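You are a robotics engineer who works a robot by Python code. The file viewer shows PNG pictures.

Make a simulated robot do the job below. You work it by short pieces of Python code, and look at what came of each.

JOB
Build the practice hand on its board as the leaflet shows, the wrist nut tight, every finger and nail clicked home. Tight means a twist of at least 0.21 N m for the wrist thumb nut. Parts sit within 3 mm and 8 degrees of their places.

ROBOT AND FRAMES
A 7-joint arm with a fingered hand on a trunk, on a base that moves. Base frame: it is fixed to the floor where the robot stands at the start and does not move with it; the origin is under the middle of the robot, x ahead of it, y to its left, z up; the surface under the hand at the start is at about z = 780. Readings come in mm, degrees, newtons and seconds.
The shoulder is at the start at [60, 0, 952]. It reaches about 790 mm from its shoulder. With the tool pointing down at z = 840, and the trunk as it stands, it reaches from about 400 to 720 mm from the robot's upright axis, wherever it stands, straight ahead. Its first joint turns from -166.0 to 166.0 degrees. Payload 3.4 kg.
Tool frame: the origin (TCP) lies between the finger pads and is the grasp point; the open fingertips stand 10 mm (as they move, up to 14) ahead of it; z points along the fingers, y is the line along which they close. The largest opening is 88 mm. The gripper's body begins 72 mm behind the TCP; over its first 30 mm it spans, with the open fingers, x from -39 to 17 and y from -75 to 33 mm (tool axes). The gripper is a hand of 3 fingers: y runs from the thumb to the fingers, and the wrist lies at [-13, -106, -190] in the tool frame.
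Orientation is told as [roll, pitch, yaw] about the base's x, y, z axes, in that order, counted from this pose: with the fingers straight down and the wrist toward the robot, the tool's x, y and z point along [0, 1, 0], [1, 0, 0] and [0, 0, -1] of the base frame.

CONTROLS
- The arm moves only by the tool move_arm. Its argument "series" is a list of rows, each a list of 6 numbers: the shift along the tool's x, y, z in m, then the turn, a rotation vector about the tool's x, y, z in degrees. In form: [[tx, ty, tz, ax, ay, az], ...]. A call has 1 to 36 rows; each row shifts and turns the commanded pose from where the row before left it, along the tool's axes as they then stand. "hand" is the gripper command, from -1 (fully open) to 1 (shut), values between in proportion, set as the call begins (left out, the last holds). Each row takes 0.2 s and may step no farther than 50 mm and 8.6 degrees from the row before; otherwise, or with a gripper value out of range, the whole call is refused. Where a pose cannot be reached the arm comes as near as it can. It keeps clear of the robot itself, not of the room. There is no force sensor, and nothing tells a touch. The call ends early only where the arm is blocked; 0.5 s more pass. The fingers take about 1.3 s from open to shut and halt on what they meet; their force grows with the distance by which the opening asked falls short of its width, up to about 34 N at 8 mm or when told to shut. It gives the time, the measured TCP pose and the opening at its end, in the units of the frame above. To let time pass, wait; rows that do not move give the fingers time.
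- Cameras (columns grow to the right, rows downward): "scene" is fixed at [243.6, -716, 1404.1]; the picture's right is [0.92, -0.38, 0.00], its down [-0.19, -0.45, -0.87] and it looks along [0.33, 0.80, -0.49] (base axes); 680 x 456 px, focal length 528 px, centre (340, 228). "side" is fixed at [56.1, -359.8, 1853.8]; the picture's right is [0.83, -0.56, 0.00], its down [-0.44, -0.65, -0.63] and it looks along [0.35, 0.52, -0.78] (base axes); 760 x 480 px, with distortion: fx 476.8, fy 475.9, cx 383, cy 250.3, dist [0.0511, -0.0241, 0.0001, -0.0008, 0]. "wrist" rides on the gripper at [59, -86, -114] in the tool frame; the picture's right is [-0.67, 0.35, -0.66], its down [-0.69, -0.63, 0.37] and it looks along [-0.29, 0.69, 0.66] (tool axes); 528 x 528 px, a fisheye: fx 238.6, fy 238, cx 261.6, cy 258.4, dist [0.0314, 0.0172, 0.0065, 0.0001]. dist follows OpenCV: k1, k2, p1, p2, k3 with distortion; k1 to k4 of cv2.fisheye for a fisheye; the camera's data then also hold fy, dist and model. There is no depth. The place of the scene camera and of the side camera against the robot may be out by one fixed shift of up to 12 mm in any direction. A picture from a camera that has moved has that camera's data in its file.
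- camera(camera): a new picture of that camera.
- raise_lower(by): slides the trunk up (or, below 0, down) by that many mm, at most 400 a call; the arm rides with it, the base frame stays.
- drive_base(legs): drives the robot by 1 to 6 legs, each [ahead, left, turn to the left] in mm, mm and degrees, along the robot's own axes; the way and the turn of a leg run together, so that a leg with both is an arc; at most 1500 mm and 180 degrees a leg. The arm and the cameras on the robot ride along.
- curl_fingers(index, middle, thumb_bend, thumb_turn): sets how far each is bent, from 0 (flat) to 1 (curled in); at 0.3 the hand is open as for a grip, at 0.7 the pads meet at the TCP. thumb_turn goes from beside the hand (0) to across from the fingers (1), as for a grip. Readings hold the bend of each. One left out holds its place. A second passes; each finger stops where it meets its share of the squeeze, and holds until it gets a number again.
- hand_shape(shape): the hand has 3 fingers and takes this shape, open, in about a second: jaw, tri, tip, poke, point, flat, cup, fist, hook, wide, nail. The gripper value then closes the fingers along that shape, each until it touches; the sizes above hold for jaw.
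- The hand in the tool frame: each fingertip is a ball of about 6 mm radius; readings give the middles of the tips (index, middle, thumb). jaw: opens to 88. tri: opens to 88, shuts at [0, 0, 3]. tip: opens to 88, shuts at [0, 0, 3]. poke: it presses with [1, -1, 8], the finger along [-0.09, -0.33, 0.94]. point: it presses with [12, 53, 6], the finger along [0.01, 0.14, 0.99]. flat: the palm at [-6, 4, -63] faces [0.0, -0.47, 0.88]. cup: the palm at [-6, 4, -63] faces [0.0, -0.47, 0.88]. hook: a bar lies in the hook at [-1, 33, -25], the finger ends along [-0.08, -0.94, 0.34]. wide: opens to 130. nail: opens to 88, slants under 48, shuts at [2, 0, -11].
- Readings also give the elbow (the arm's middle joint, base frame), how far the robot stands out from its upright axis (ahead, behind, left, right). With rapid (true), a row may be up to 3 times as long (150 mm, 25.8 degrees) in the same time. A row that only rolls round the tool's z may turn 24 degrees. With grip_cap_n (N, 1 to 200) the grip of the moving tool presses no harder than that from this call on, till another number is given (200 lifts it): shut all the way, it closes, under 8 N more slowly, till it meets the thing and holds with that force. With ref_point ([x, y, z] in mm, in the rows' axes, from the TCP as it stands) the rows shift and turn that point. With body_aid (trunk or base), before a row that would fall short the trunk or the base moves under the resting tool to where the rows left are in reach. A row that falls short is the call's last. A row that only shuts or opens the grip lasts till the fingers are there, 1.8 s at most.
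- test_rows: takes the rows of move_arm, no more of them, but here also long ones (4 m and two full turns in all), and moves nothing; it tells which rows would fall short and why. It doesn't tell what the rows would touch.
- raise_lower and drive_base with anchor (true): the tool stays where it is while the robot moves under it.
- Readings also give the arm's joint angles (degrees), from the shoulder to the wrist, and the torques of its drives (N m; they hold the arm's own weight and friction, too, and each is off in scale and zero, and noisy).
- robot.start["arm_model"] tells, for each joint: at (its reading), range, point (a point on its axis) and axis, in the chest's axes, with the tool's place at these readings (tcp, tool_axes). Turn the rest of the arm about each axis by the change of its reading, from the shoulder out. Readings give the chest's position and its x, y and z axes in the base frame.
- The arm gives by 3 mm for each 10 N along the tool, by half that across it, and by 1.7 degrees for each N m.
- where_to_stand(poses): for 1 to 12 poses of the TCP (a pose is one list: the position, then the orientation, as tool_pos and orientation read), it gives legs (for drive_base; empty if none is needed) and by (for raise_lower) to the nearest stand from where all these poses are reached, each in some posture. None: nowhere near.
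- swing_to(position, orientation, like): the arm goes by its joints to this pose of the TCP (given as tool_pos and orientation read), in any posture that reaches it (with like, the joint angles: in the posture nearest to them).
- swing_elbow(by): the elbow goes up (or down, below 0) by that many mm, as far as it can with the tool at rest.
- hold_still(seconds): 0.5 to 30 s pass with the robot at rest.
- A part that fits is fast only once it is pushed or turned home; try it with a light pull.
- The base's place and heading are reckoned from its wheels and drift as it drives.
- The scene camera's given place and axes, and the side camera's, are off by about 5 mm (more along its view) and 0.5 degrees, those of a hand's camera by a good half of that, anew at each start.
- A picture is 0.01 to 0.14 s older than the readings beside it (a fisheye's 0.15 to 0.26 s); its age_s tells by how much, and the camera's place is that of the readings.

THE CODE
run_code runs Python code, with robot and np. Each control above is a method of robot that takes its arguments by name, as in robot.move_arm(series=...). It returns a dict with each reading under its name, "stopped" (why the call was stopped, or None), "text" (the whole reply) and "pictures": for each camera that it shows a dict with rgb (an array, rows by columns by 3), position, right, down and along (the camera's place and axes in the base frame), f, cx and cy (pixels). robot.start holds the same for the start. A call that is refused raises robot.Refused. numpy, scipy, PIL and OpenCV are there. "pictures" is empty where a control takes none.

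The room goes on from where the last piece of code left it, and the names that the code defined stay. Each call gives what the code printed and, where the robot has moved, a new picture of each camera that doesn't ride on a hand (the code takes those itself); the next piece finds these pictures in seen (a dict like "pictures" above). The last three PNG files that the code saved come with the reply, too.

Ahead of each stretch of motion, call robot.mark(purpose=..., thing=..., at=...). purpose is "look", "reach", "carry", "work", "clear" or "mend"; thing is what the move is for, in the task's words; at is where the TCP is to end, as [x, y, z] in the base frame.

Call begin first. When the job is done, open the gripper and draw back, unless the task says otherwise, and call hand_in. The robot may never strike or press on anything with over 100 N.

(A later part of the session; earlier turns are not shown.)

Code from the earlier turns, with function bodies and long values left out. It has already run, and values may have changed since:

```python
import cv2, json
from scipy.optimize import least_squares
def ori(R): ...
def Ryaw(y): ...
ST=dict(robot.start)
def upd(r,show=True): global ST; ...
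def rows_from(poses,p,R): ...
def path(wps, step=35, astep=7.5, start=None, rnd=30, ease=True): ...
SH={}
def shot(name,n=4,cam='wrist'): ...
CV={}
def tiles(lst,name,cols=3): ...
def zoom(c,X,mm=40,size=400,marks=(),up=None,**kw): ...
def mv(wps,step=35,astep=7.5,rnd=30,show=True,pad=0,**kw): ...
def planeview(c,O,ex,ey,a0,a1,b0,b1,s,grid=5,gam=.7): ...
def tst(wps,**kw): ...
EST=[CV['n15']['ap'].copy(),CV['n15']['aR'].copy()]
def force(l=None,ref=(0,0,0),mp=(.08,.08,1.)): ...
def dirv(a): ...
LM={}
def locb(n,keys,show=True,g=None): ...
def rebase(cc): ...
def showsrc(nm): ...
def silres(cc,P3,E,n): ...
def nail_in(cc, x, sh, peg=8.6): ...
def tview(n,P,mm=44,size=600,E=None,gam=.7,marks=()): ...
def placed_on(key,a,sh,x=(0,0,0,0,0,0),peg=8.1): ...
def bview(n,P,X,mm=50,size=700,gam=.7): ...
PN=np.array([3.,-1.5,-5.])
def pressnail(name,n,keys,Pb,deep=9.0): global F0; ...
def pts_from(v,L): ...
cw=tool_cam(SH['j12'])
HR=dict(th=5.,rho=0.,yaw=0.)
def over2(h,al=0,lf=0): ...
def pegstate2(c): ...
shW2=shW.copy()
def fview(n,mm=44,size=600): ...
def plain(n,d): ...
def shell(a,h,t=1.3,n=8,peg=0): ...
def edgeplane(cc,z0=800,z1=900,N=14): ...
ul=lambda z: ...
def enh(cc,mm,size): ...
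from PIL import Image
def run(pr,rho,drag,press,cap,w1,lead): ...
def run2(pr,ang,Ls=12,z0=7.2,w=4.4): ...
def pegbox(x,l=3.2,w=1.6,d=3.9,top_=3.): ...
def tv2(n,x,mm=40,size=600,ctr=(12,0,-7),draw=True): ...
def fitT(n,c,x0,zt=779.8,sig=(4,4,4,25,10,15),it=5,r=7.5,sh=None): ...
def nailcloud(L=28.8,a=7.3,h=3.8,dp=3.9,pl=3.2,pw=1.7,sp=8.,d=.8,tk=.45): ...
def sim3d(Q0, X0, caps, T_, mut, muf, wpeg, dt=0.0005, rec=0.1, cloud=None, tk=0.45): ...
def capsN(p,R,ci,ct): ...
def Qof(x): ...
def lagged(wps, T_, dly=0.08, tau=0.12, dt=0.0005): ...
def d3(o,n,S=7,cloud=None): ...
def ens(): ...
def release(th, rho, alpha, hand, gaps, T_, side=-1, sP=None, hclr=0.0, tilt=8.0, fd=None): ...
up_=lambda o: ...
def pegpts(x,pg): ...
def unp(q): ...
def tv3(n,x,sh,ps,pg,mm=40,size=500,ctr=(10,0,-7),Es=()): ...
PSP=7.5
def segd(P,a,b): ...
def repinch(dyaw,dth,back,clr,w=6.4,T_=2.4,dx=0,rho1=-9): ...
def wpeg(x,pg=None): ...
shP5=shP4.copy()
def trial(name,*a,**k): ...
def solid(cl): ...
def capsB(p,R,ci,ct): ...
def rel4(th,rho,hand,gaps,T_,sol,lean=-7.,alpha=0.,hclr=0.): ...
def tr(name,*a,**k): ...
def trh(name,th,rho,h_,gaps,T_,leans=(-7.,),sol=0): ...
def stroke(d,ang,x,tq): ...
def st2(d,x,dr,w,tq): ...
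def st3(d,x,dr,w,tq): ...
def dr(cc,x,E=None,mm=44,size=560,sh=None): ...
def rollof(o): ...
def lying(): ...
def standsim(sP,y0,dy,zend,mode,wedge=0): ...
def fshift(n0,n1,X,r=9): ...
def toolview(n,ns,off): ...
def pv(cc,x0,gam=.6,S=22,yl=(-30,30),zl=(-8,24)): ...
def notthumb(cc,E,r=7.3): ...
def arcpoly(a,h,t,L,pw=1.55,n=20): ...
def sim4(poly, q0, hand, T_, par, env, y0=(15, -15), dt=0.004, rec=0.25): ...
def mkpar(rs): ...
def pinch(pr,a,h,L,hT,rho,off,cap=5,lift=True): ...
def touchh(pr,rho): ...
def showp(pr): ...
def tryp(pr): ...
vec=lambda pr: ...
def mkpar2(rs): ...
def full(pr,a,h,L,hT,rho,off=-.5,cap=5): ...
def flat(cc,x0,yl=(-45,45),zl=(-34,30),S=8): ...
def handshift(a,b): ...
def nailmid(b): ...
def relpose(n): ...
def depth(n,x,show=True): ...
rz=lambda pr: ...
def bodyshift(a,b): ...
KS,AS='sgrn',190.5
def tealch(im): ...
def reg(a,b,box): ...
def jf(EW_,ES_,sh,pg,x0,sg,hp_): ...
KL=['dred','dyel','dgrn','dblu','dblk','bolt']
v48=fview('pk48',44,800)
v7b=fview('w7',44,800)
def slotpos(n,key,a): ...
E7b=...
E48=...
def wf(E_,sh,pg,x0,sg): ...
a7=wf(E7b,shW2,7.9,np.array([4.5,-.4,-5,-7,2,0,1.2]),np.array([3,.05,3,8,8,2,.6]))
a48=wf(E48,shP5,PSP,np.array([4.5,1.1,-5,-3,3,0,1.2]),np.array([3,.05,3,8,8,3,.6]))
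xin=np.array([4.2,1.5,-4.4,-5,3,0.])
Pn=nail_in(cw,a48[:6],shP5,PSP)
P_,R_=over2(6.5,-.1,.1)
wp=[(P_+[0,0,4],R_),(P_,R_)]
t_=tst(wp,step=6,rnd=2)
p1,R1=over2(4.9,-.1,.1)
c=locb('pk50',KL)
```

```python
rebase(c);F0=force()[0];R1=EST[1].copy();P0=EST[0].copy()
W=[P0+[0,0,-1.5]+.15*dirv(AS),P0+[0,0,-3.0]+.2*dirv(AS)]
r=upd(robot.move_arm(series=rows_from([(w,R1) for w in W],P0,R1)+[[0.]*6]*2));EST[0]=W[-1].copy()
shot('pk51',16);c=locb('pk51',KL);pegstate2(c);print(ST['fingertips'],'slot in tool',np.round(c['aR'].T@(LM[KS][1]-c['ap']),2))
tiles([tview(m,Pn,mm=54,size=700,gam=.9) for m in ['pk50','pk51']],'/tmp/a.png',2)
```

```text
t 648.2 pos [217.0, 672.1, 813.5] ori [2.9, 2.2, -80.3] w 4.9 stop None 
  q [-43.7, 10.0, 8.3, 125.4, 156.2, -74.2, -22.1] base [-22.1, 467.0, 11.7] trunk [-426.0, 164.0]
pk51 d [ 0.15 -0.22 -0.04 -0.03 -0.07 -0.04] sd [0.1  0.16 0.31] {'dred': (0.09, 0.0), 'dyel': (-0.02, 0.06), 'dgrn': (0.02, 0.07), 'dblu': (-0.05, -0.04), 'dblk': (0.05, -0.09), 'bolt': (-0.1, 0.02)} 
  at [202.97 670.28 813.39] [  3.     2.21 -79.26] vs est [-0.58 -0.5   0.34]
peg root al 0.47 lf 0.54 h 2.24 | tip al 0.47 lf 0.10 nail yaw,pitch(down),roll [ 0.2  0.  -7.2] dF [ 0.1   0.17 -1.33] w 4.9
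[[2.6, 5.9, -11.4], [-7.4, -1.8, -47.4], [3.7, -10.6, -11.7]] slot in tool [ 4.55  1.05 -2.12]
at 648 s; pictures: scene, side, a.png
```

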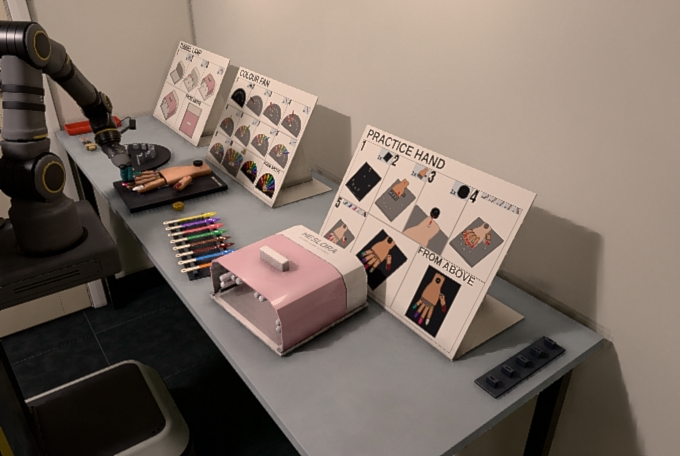

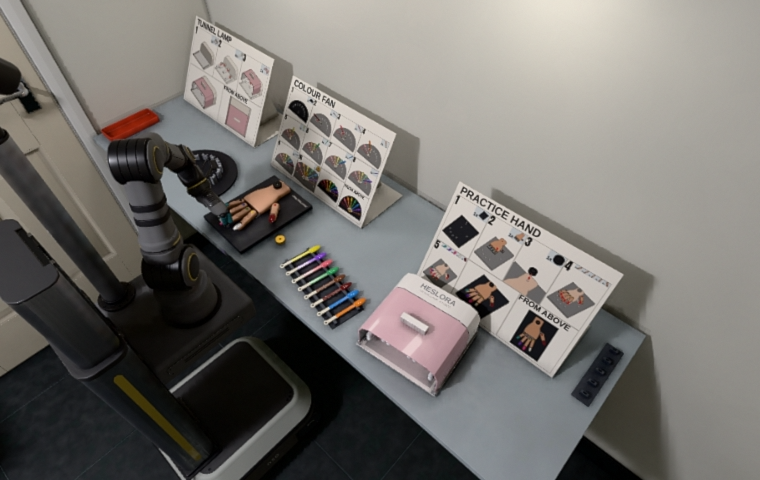

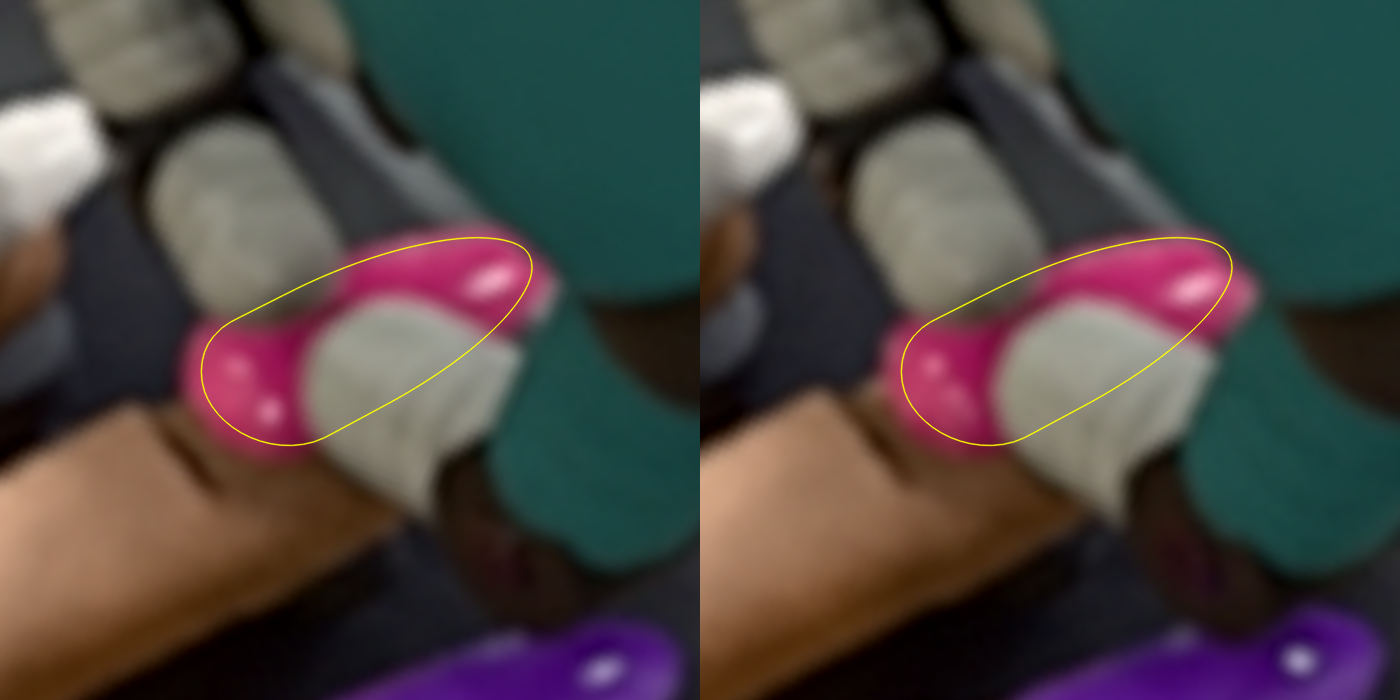

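```python
P0=EST[0].copy();R1=EST[1].copy()
W=[P0+[0,0,-1.5]-.2*dirv(AS)]
r=upd(robot.move_arm(series=rows_from([(w,R1) for w in W],P0,R1)+[[0.]*6]*2));EST[0]=W[-1].copy()
shot('pk52',16);c=locb('pk52',KL);d_=pegstate2(c);print(ST['fingertips'],'slot in tool',np.round(c['aR'].T@(LM[KS][1]-c['ap']),2))
tiles([tview(m,Pn,mm=54,size=700,gam=.9) for m in ['pk51','pk52']],'/tmp/a.png',2)
tiles([planeview(CV[m],LM['sblu'][1]+[0,0,2],dirv(182.2),dirv(272.2),-14,26,-12,12,18,grid=4,gam=.9) for m in('pk48','pk52')],'/tmp/b.png',2)
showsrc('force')
```

```text
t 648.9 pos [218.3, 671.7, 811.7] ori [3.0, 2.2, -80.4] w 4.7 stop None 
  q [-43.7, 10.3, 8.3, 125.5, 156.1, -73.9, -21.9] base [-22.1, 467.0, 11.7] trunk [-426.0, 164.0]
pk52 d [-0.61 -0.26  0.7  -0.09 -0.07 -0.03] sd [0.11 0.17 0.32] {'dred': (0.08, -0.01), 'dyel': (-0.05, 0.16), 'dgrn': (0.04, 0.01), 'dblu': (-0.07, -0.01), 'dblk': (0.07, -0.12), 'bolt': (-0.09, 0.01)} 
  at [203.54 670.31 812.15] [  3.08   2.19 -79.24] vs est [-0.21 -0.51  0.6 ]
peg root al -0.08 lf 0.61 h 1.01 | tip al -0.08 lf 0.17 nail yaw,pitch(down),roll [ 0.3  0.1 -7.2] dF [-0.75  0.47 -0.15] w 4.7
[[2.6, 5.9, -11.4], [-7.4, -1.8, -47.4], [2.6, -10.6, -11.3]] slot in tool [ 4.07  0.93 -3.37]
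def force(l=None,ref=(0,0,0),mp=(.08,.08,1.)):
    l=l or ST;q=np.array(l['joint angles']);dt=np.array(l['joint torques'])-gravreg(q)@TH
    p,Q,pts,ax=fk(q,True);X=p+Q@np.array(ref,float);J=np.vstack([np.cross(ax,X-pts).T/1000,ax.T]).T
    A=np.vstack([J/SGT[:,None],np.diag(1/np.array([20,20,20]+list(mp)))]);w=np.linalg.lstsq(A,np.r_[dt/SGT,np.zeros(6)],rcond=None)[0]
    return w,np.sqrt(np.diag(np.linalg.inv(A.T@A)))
at 649 s; pictures: scene, side, a.png, b.png
```

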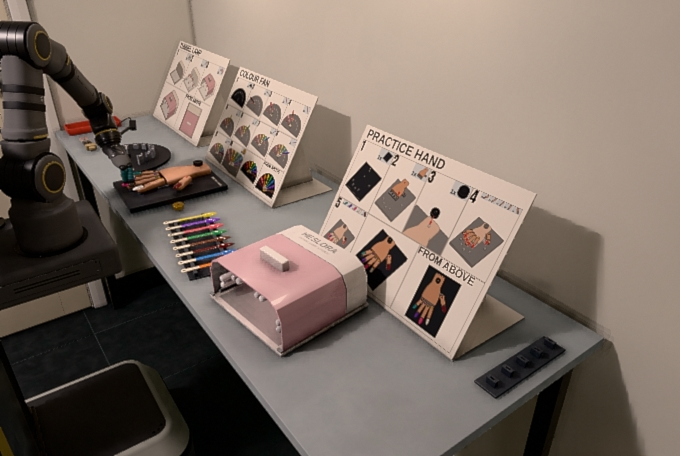

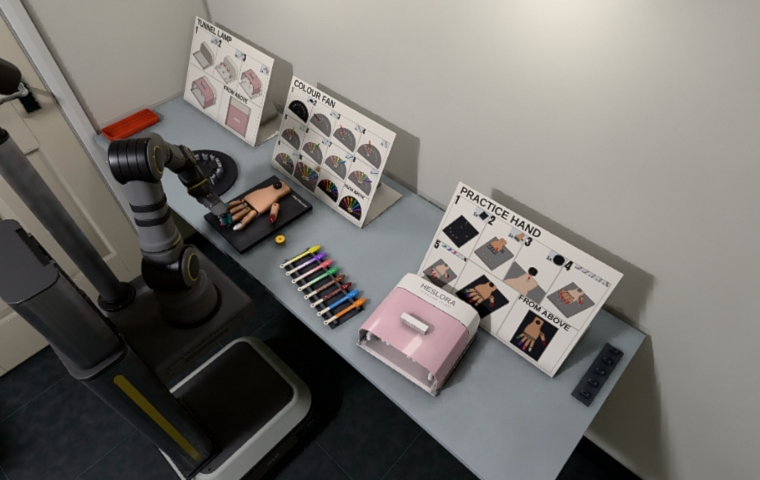

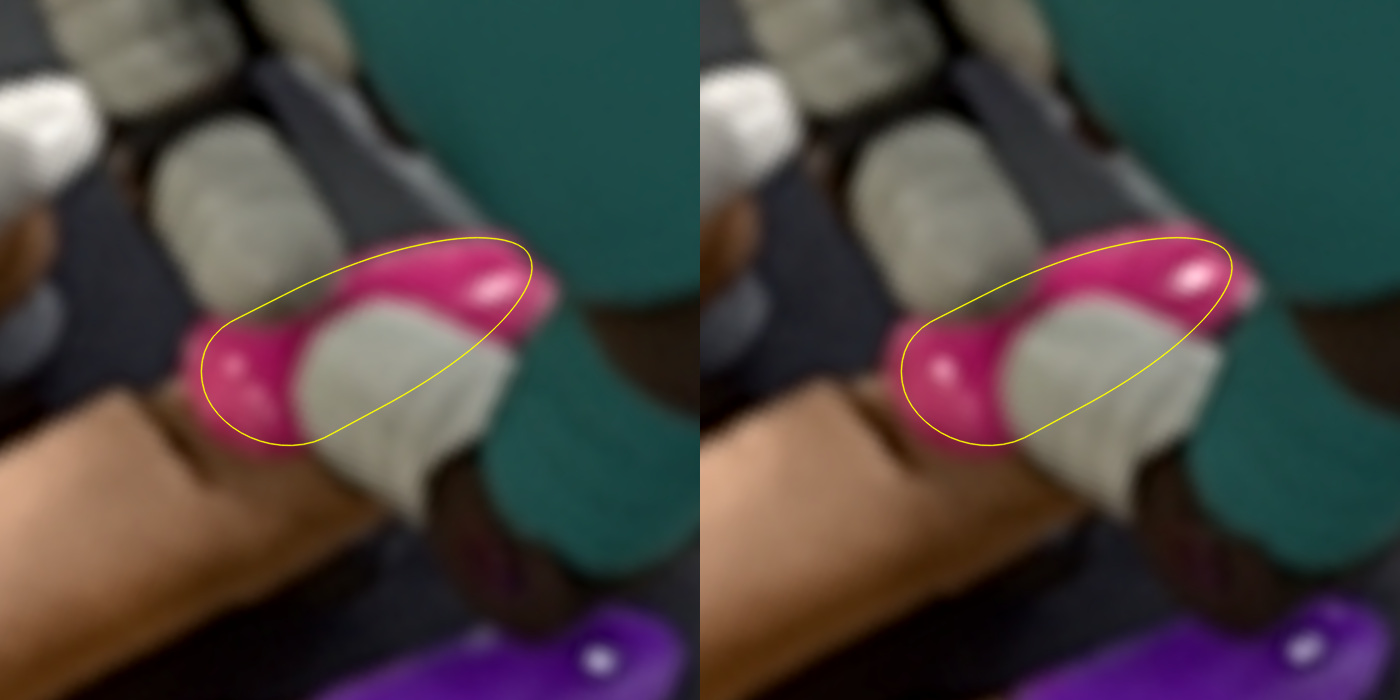

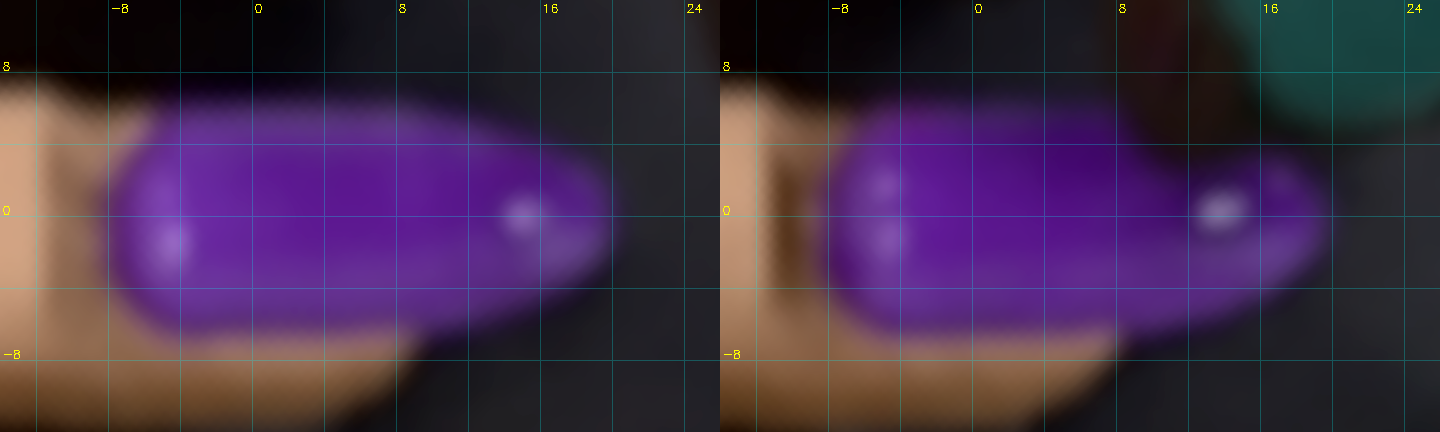

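```python
for n in ['pk36','pk37','pk38','pk39','pk40','pk41','pk42','pk43','pk44','w1','w2','w3','w11','w12','w13','k3','k4','k5','k6','k7']:
    if n in SH: print(n,np.round(SH[n]['tips'][[0,2]],1).tolist())
for n in('w11','w12','w13','k4','k5','k6'):
    if n in CV: cc=CV[n];key='syel' if n[0]=='w' else 'sblu';print(n,np.round(cc['aR'].T@(LM[key][1]-cc['ap']),2),np.round(ori(cc['aR']),1))
tiles([fview(n,80,520)['im'] for n in('pk52','w12','w13','pk42','pk43','k5')],'/tmp/a.png',3)
```

```text
pk36 [[1.7, 15.7, -10.8], [2.0, -17.8, -10.9]]
pk37 [[2.8, 17.1, -11.2], [2.0, -17.8, -10.9]]
pk38 [[3.5, 2.0, -11.2], [1.8, -6.1, -12.6]]
pk39 [[3.5, 2.0, -11.2], [1.8, -6.1, -12.6]]
pk40 [[3.5, 2.0, -11.2], [1.8, -6.1, -12.6]]
pk41 [[1.9, 16.2, -11.9], [1.8, -16.9, -11.2]]
pk42 [[1.9, 16.2, -11.9], [1.8, -16.9, -11.2]]
pk43 [[3.5, 9.3, -9.8], [2.1, -12.1, -12.0]]
pk44 [[3.5, 9.3, -9.8], [1.5, -13.0, -10.7]]
w1 [[1.9, 14.9, -10.1], [2.7, -15.4, -11.8]]
w2 [[1.9, 14.9, -10.1], [2.7, -15.4, -11.8]]
w3 [[3.2, 8.5, -11.4], [2.4, -13.1, -12.8]]
w11 [[3.2, 6.8, -9.5], [3.7, -9.6, -11.2]]
w12 [[1.4, 14.8, -9.0], [1.6, -15.1, -12.1]]
w13 [[4.2, 1.5, -12.3], [1.7, -5.1, -13.0]]
k3 [[2.8, 5.7, -9.8], [2.2, -11.9, -10.6]]
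k4 [[2.7, 5.7, -10.3], [2.2, -11.9, -10.6]]
k5 [[1.5, 13.1, -9.9], [1.8, -14.7, -11.4]]
k6 [[3.9, 2.0, -11.3], [0.6, -5.7, -11.4]]
k7 [[3.9, 2.0, -11.3], [0.6, -5.3, -12.3]]
w11 [ 4.5  -0.41 -3.38] [  1.2  -2.4 -64.8]
w12 [ 3.71 -1.92  3.93] [  0.1   0.2 -65.8]
w13 [ 3.5  -1.74 -1.55] [  0.5   0.3 -66.4]
k4 [ 3.33 -2.3  -4.29] [  4.5   0.2 -85.6]
k5 [ 3.31 -1.49  4.3 ] [  0.2  -0.2 -87.8]
k6 [ 3.61 -1.84 -1.49] [ -0.1  -0.1 -87.9]
at 649 s; pictures: a.png
```

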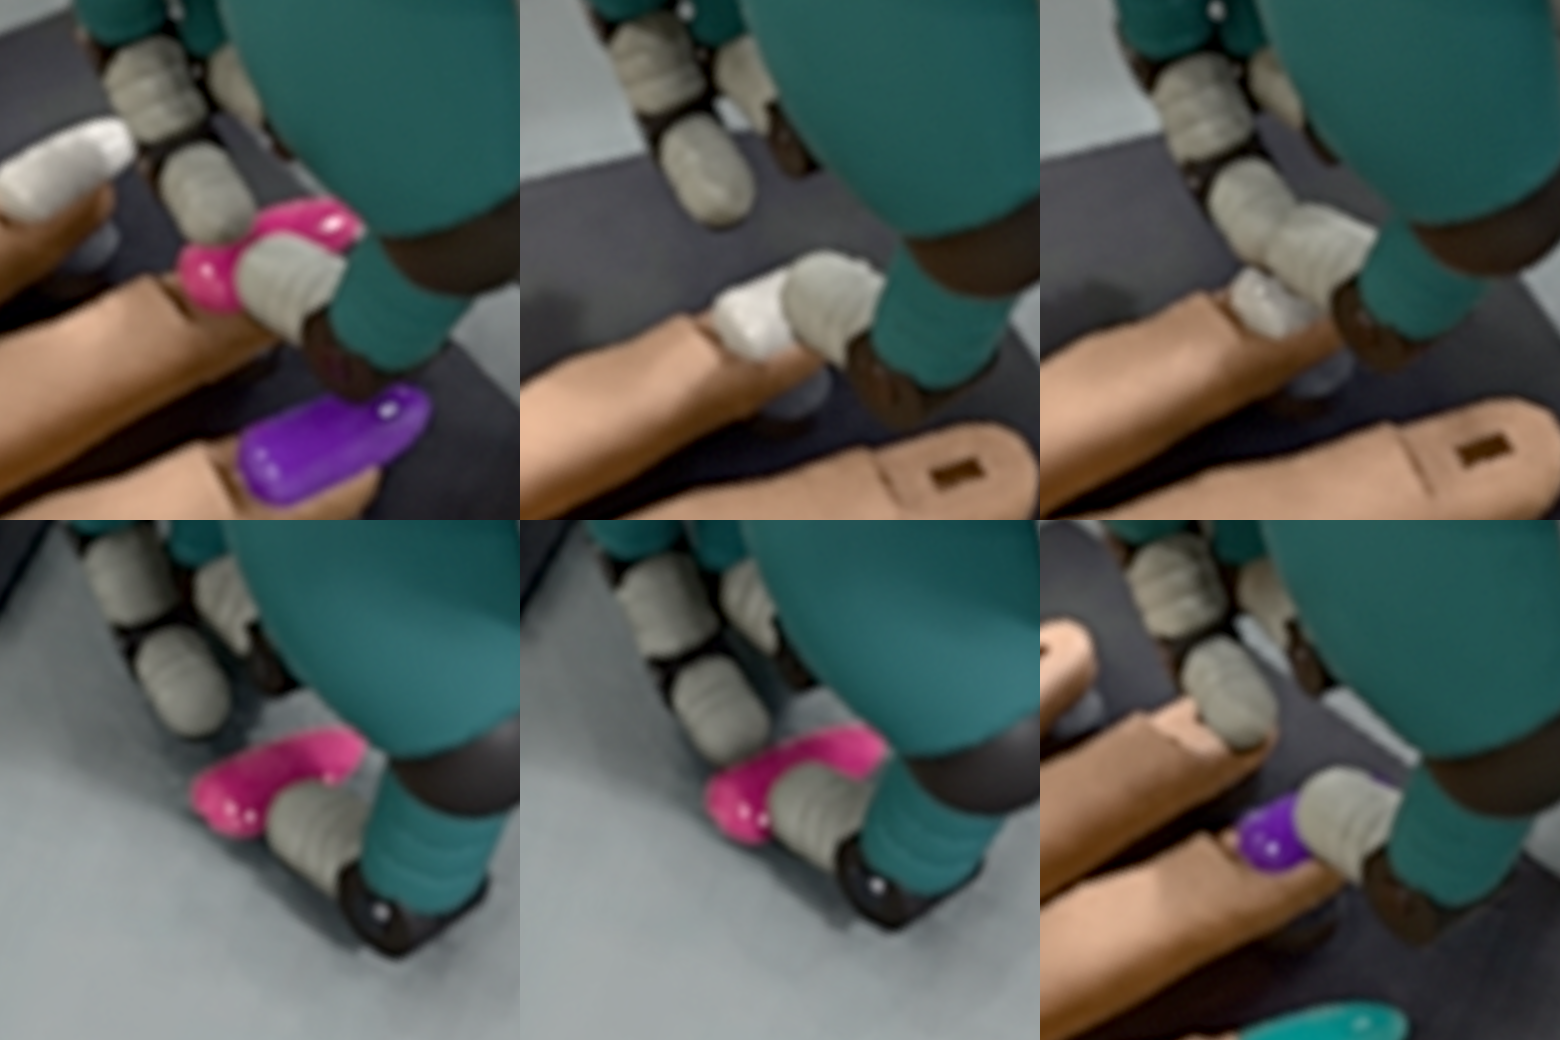

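```python
P0=EST[0].copy();R1=EST[1].copy();off=P0-c['ap'];Rn=Ryaw(AS-270)
pc=LM[KS][1]+[0,0,5.0]+.3*dirv(AS)+.1*dirv(AS+90)-Rn@PN;up=pc+[0,0,5.5]
robot.mark(purpose='clear',thing='pink nail',at=[float(v_) for v_ in up])
ly=dirv(AS+90);Pa_=c['ap'].copy()
W=[(P0+[0,0,1.1]+.6*ly,R1),(P0+[0,0,1.4]+.7*ly,R1),(P0+[0,0,4]+.7*ly,R1),(P0+[0,0,6.8]+1.0*ly,R1),(up+[off[0],off[1],0],Rn)]
r=upd(robot.move_arm(series=rows_from(W,P0,R1)+[[0.]*6]*2,hand=.68,grip_cap_n=25));EST[0]=W[-1][0].copy();EST[1]=Rn.copy()
shot('pk53',16);c=locb('pk53',KL);print(ST['fingertips'],'slot in tool',np.round(c['aR'].T@(LM[KS][1]-c['ap']),2))
Pb=placed_on(KS,AS,shP5,(0,.1,0,0,0,0),peg=PSP);tiles(bview('pk53',Pb,Pb.mean(0),mm=60,gam=.9),'/tmp/a.png',2)
tiles([planeview(CV[m],LM['sblu'][1]+[0,0,2],dirv(182.2),dirv(272.2),-14,26,-12,12,18,grid=4,gam=.9) for m in('pk48','pk53')],'/tmp/b.png',2)
```

```text
t 650.7 pos [219.1, 668.9, 820.9] ori [-0.3, 0.2, -80.6] w 15.3 stop None 
  q [-42.8, 11.2, 8.1, 122.6, 157.3, -78.5, -25.7] base [-22.1, 467.0, 11.7] trunk [-426.0, 164.0]
pk53 d [-0.69 -0.26 -0.7   0.12  0.09  0.11] sd [0.08 0.16 0.31] {'dred': (-0.14, -0.1), 'dyel': (0.06, -0.07), 'dgrn': (0.01, 0.01), 'dblu': (-0.05, 0.05), 'dblk': (-0.01, 0.05), 'bolt': (0.14, 0.02)} 
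  at [204.55 668.01 820.85] [ -0.38   0.35 -79.28] vs est [-0.26 -0.31 -0.35]
[[1.9, 13.2, -11.1], [-6.2, -4.1, -39.6], [1.9, -14.0, -12.9]] slot in tool [ 3.35 -1.36  5.14]
at 651 s; pictures: scene, side, a.png, b.png
```

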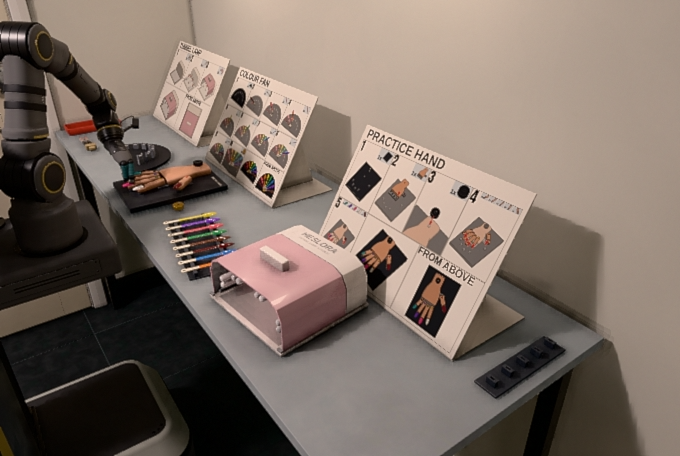

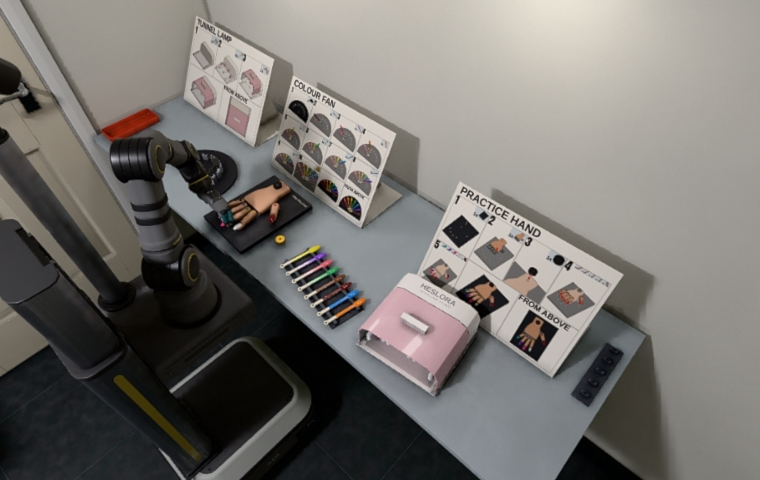

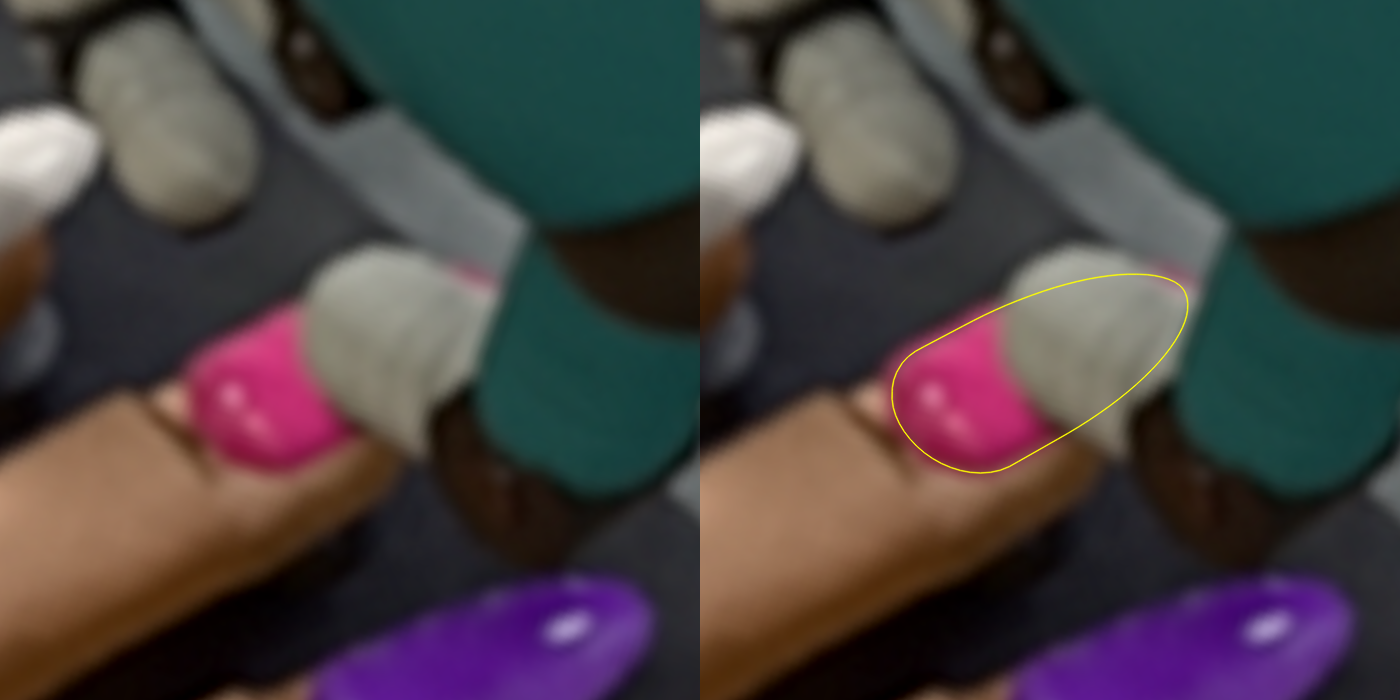

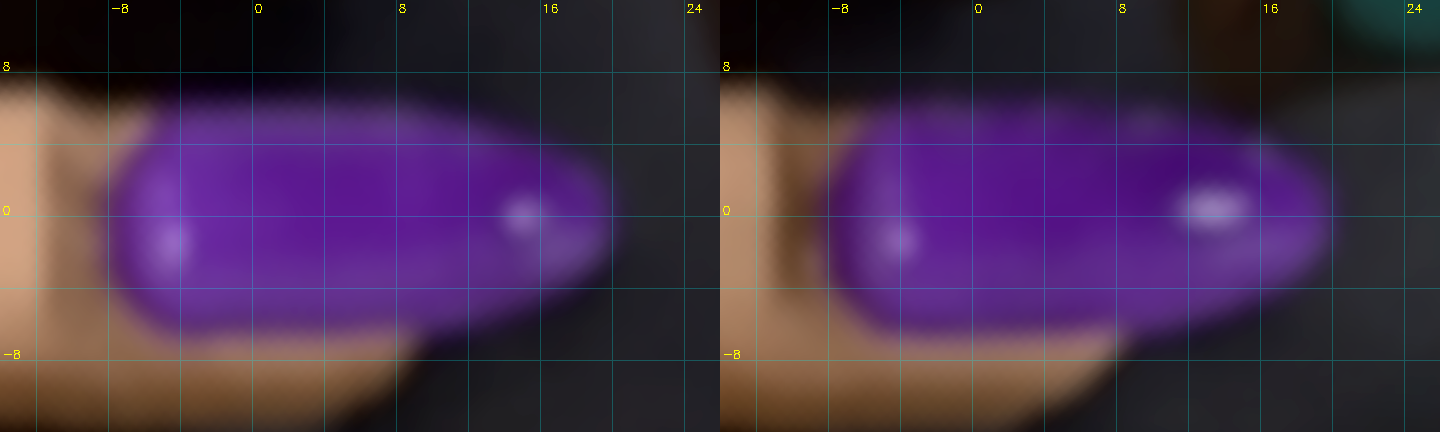

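```python
rebase(c);c=pressnail('pink nail','pk54',KL,Pb)
print(ST['fingertips'],'tcp h',c['ap'][2]-LM[KS][1][2],'slot in tool',np.round(c['aR'].T@(LM[KS][1]-c['ap']),2))
```

```text
t 653.4 pos [218.9, 668.7, 813.2] ori [0.7, 0.0, -80.5] w 0.0 stop None 
  q [-43.1, 12.4, 8.3, 123.1, 156.4, -77.2, -24.0] base [-22.1, 467.0, 11.7] trunk [-426.0, 164.0]
pk54 d [-0.39  0.22 -0.28  0.13  0.17  0.23] sd [0.1  0.18 0.38] {'dred': (-0.56, -0.23), 'dyel': (-0.02, -0.0), 'dgrn': (0.09, -0.08), 'dblu': (-0.03, 0.03), 'dblk': (-0.05, 0.19), 'bolt': (3.18, 0.02)} 
  at [203.93 667.95 814.22] [  0.5    0.06 -79.1 ] vs est [-0.44  0.07  7.52]
F [ -0.32  -1.74 -17.22] [  0.17  -1.5  -16.97]
ball [-0.4  3.4 10.2]
ball [ 1.7 -3.7 11.7]
[[4.4, 2.1, -11.6], [-7.7, -2.0, -49.5], [2.4, -5.0, -13.2]] tcp h -1.476821388946064 slot in tool [ 3.94 -1.32 -1.44]
at 653 s; pictures: scene, side, a.png
```

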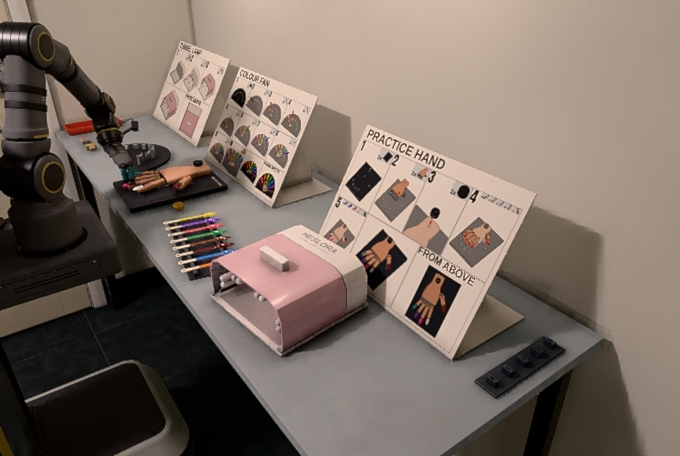

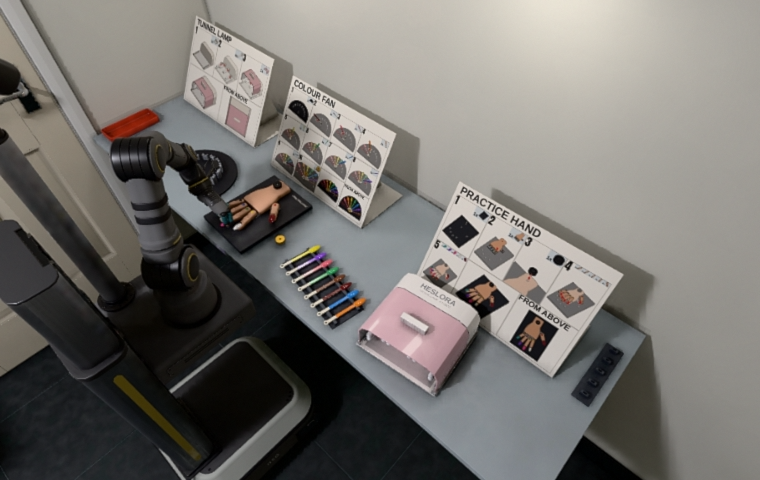

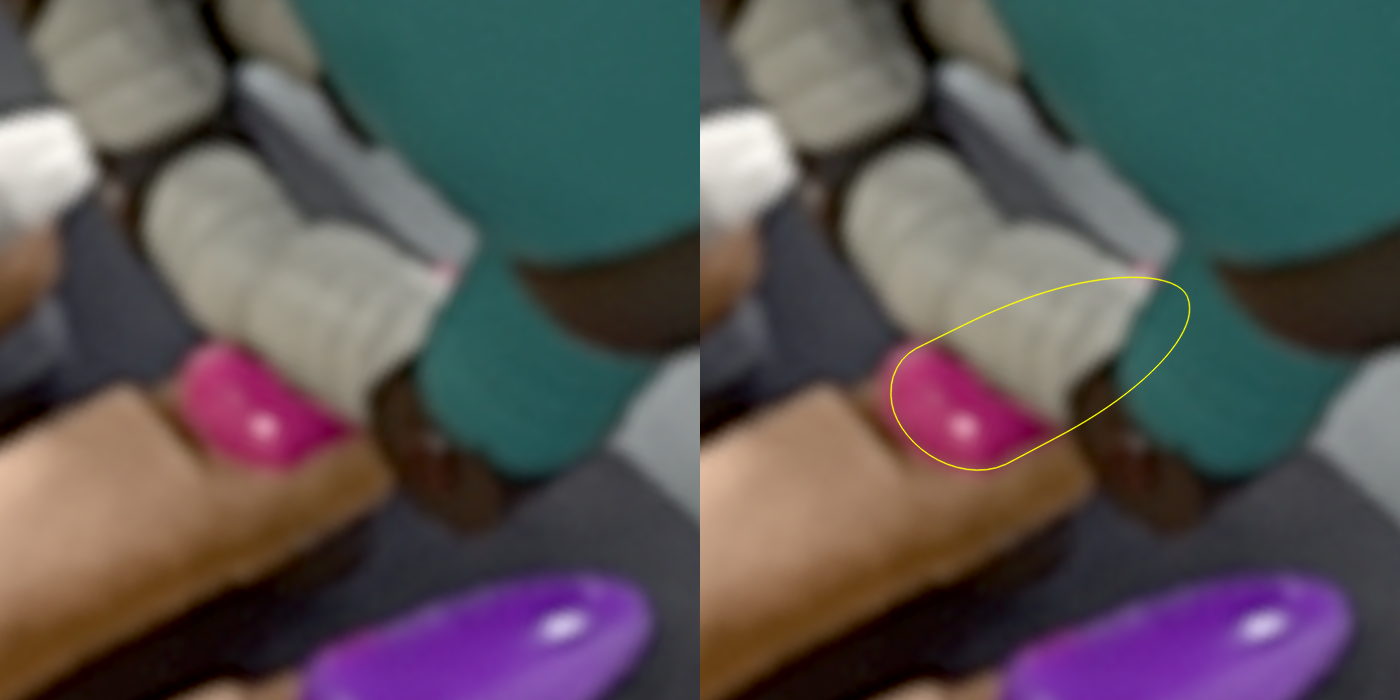

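```python
cmd=EST[0].copy();rebase(c);EST[0][2]=cmd[2]+.3;P0=EST[0].copy();Q0=EST[1].copy();P1=P0.copy();P1[2]=826
robot.mark(purpose='clear',thing='pink nail',at=[float(v_) for v_ in P1+[0,0,32]])
rows=path([(P1,Q0)],9,7.5,start=(P0,Q0),rnd=0,ease=False)+path([(P1+[0,0,32],Q0)],20,8.2,start=(P1,Q0),rnd=0)+[[0.]*6]*2
upd(robot.move_arm(series=rows));EST[0]=P1+[0,0,32];EST[1]=Q0
shot('pk55',30);c=locb('pk55',KL)
Image.fromarray(zoom(c,np.array([255,670,820.]),190,1100,gam=.9)['im']).save('/tmp/b.png')
tiles(bview('pk55',Pb,Pb.mean(0),mm=60,size=600,gam=.9),'/tmp/a.png',2)
```

```text
t 655.1 pos [218.9, 669.1, 857.2] ori [0.2, -0.2, -80.5] w 0.0 stop None 
  q [-42.4, 6.7, 8.8, 120.6, 157.8, -84.6, -27.9] base [-22.1, 467.0, 11.7] trunk [-426.0, 164.0]
pk55 d [-0.43  0.18 -2.    0.14 -0.02  0.04] sd [0.08 0.19 0.42] {'dred': (0.07, -0.0), 'dyel': (0.11, 0.0), 'dgrn': (0.02, -0.02), 'dblu': (-0.04, -0.03), 'dblk': (-0.06, 0.0), 'bolt': (-0.06, 0.04)} 
  at [204.31 668.58 855.2 ] [  0.21  -0.07 -79.36] vs est [ 0.38  0.63 -2.8 ]
at 655 s; pictures: scene, side, b.png, a.png
```

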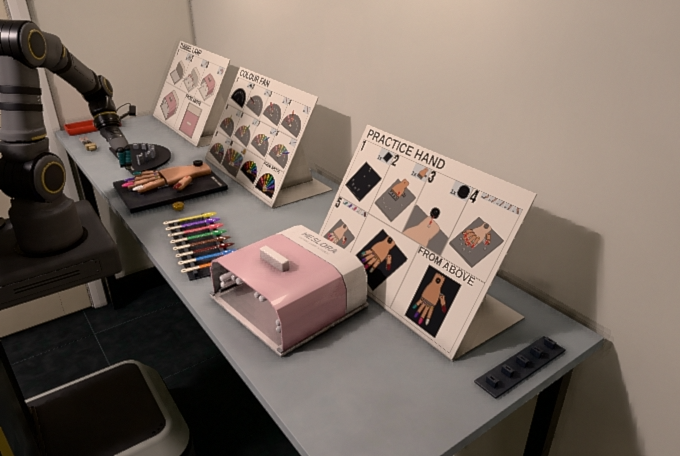

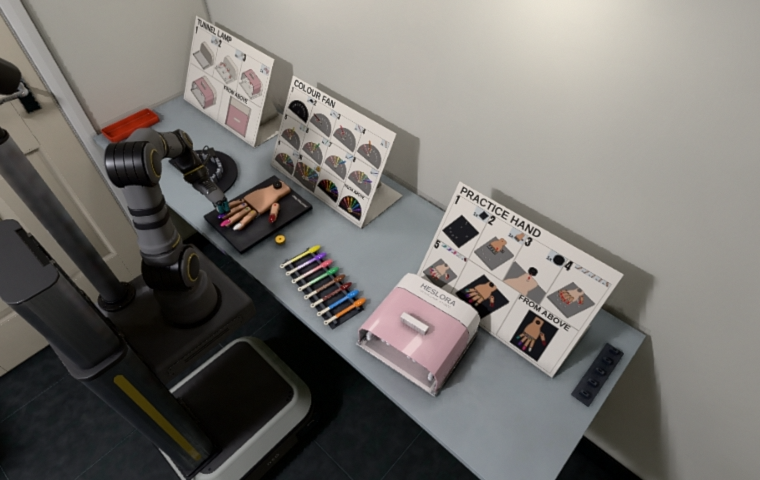

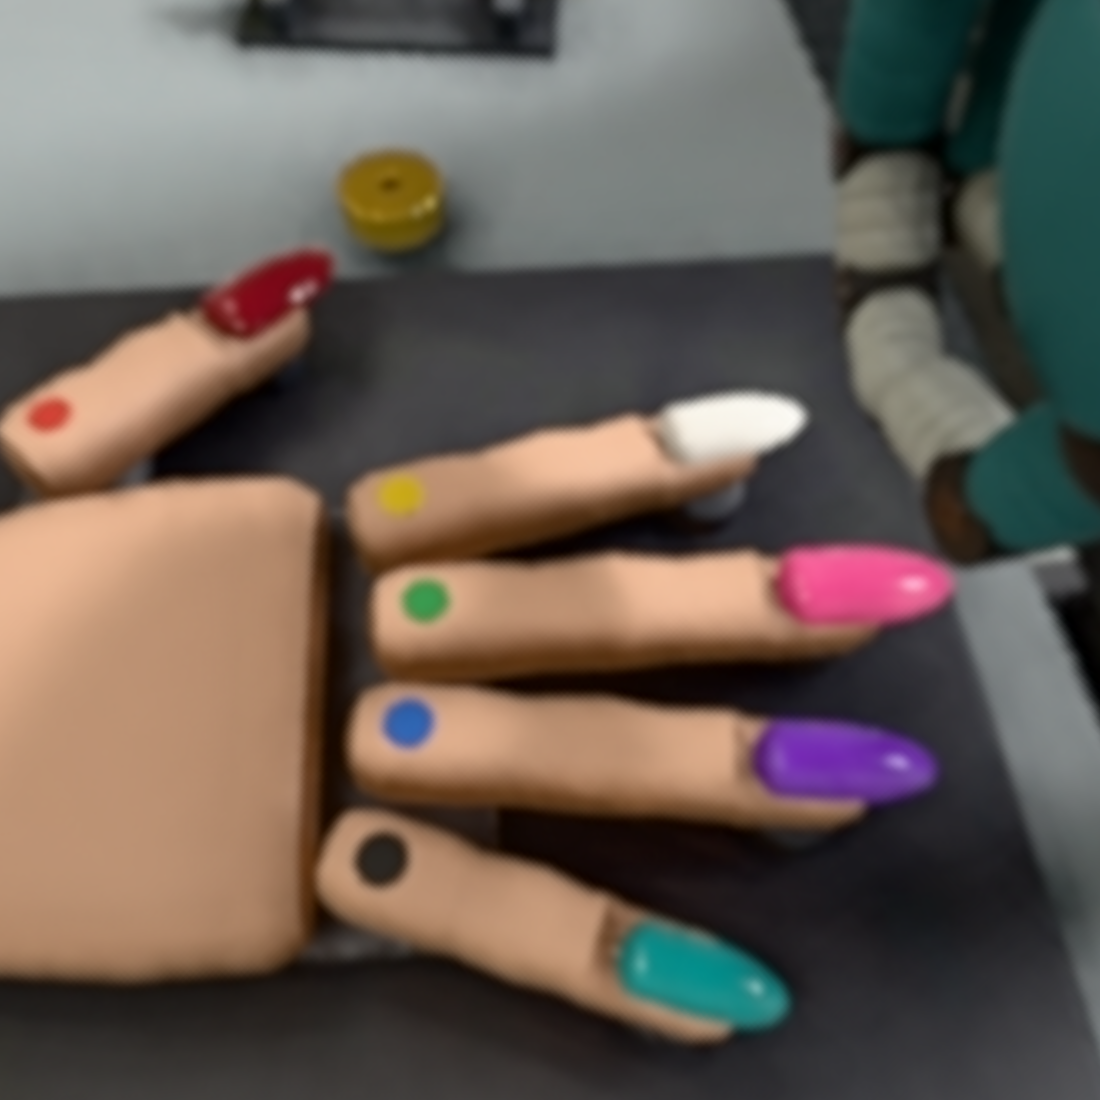

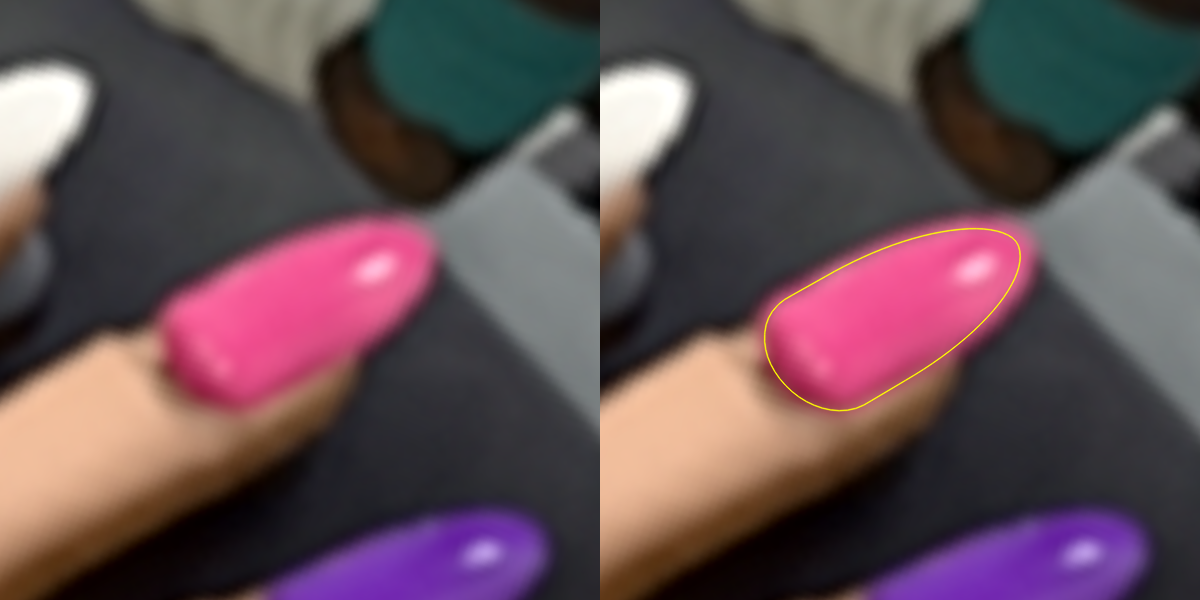

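```python
ims=[]
spec=(('sred',None),('syel',204.),('sgrn',190.5),('sblu',182.2),('sblk',167.6))
d_r=LM['sred'][1]-LM['dred'][1];a_r=np.degrees(np.arctan2(d_r[1],d_r[0]))%360;print('thumb dir',a_r)
for key,a in spec:
    a=a_r if a is None else a
    for m in('w14','pk55'):
        ims.append(planeview(CV[m],LM[key][1]+[0,0,1.5],dirv(a),dirv(a+90),-22,28,-11,11,13,grid=4,gam=.9))
W_=np.vstack([np.hstack(ims[i:i+2]) for i in range(0,10,2)]);Image.fromarray(W_).save('/tmp/a.png')
shot('scf',20,'scene');shot('sdf',20,'side')
A0=robot.start['pictures']
Image.fromarray(np.vstack([np.hstack([cv2.resize(A0['side']['rgb'],(760,480)),np.clip(SH['sdf']['rgb'],0,255).astype(np.uint8)]),np.hstack([cv2.resize(A0['scene']['rgb'],(760,510)),cv2.resize(np.clip(SH['scf']['rgb'],0,255).astype(np.uint8),(760,510))])])).save('/tmp/b.png')
```

```text
thumb dir 232.719551658383
at 655 s; pictures: a.png, b.png
```

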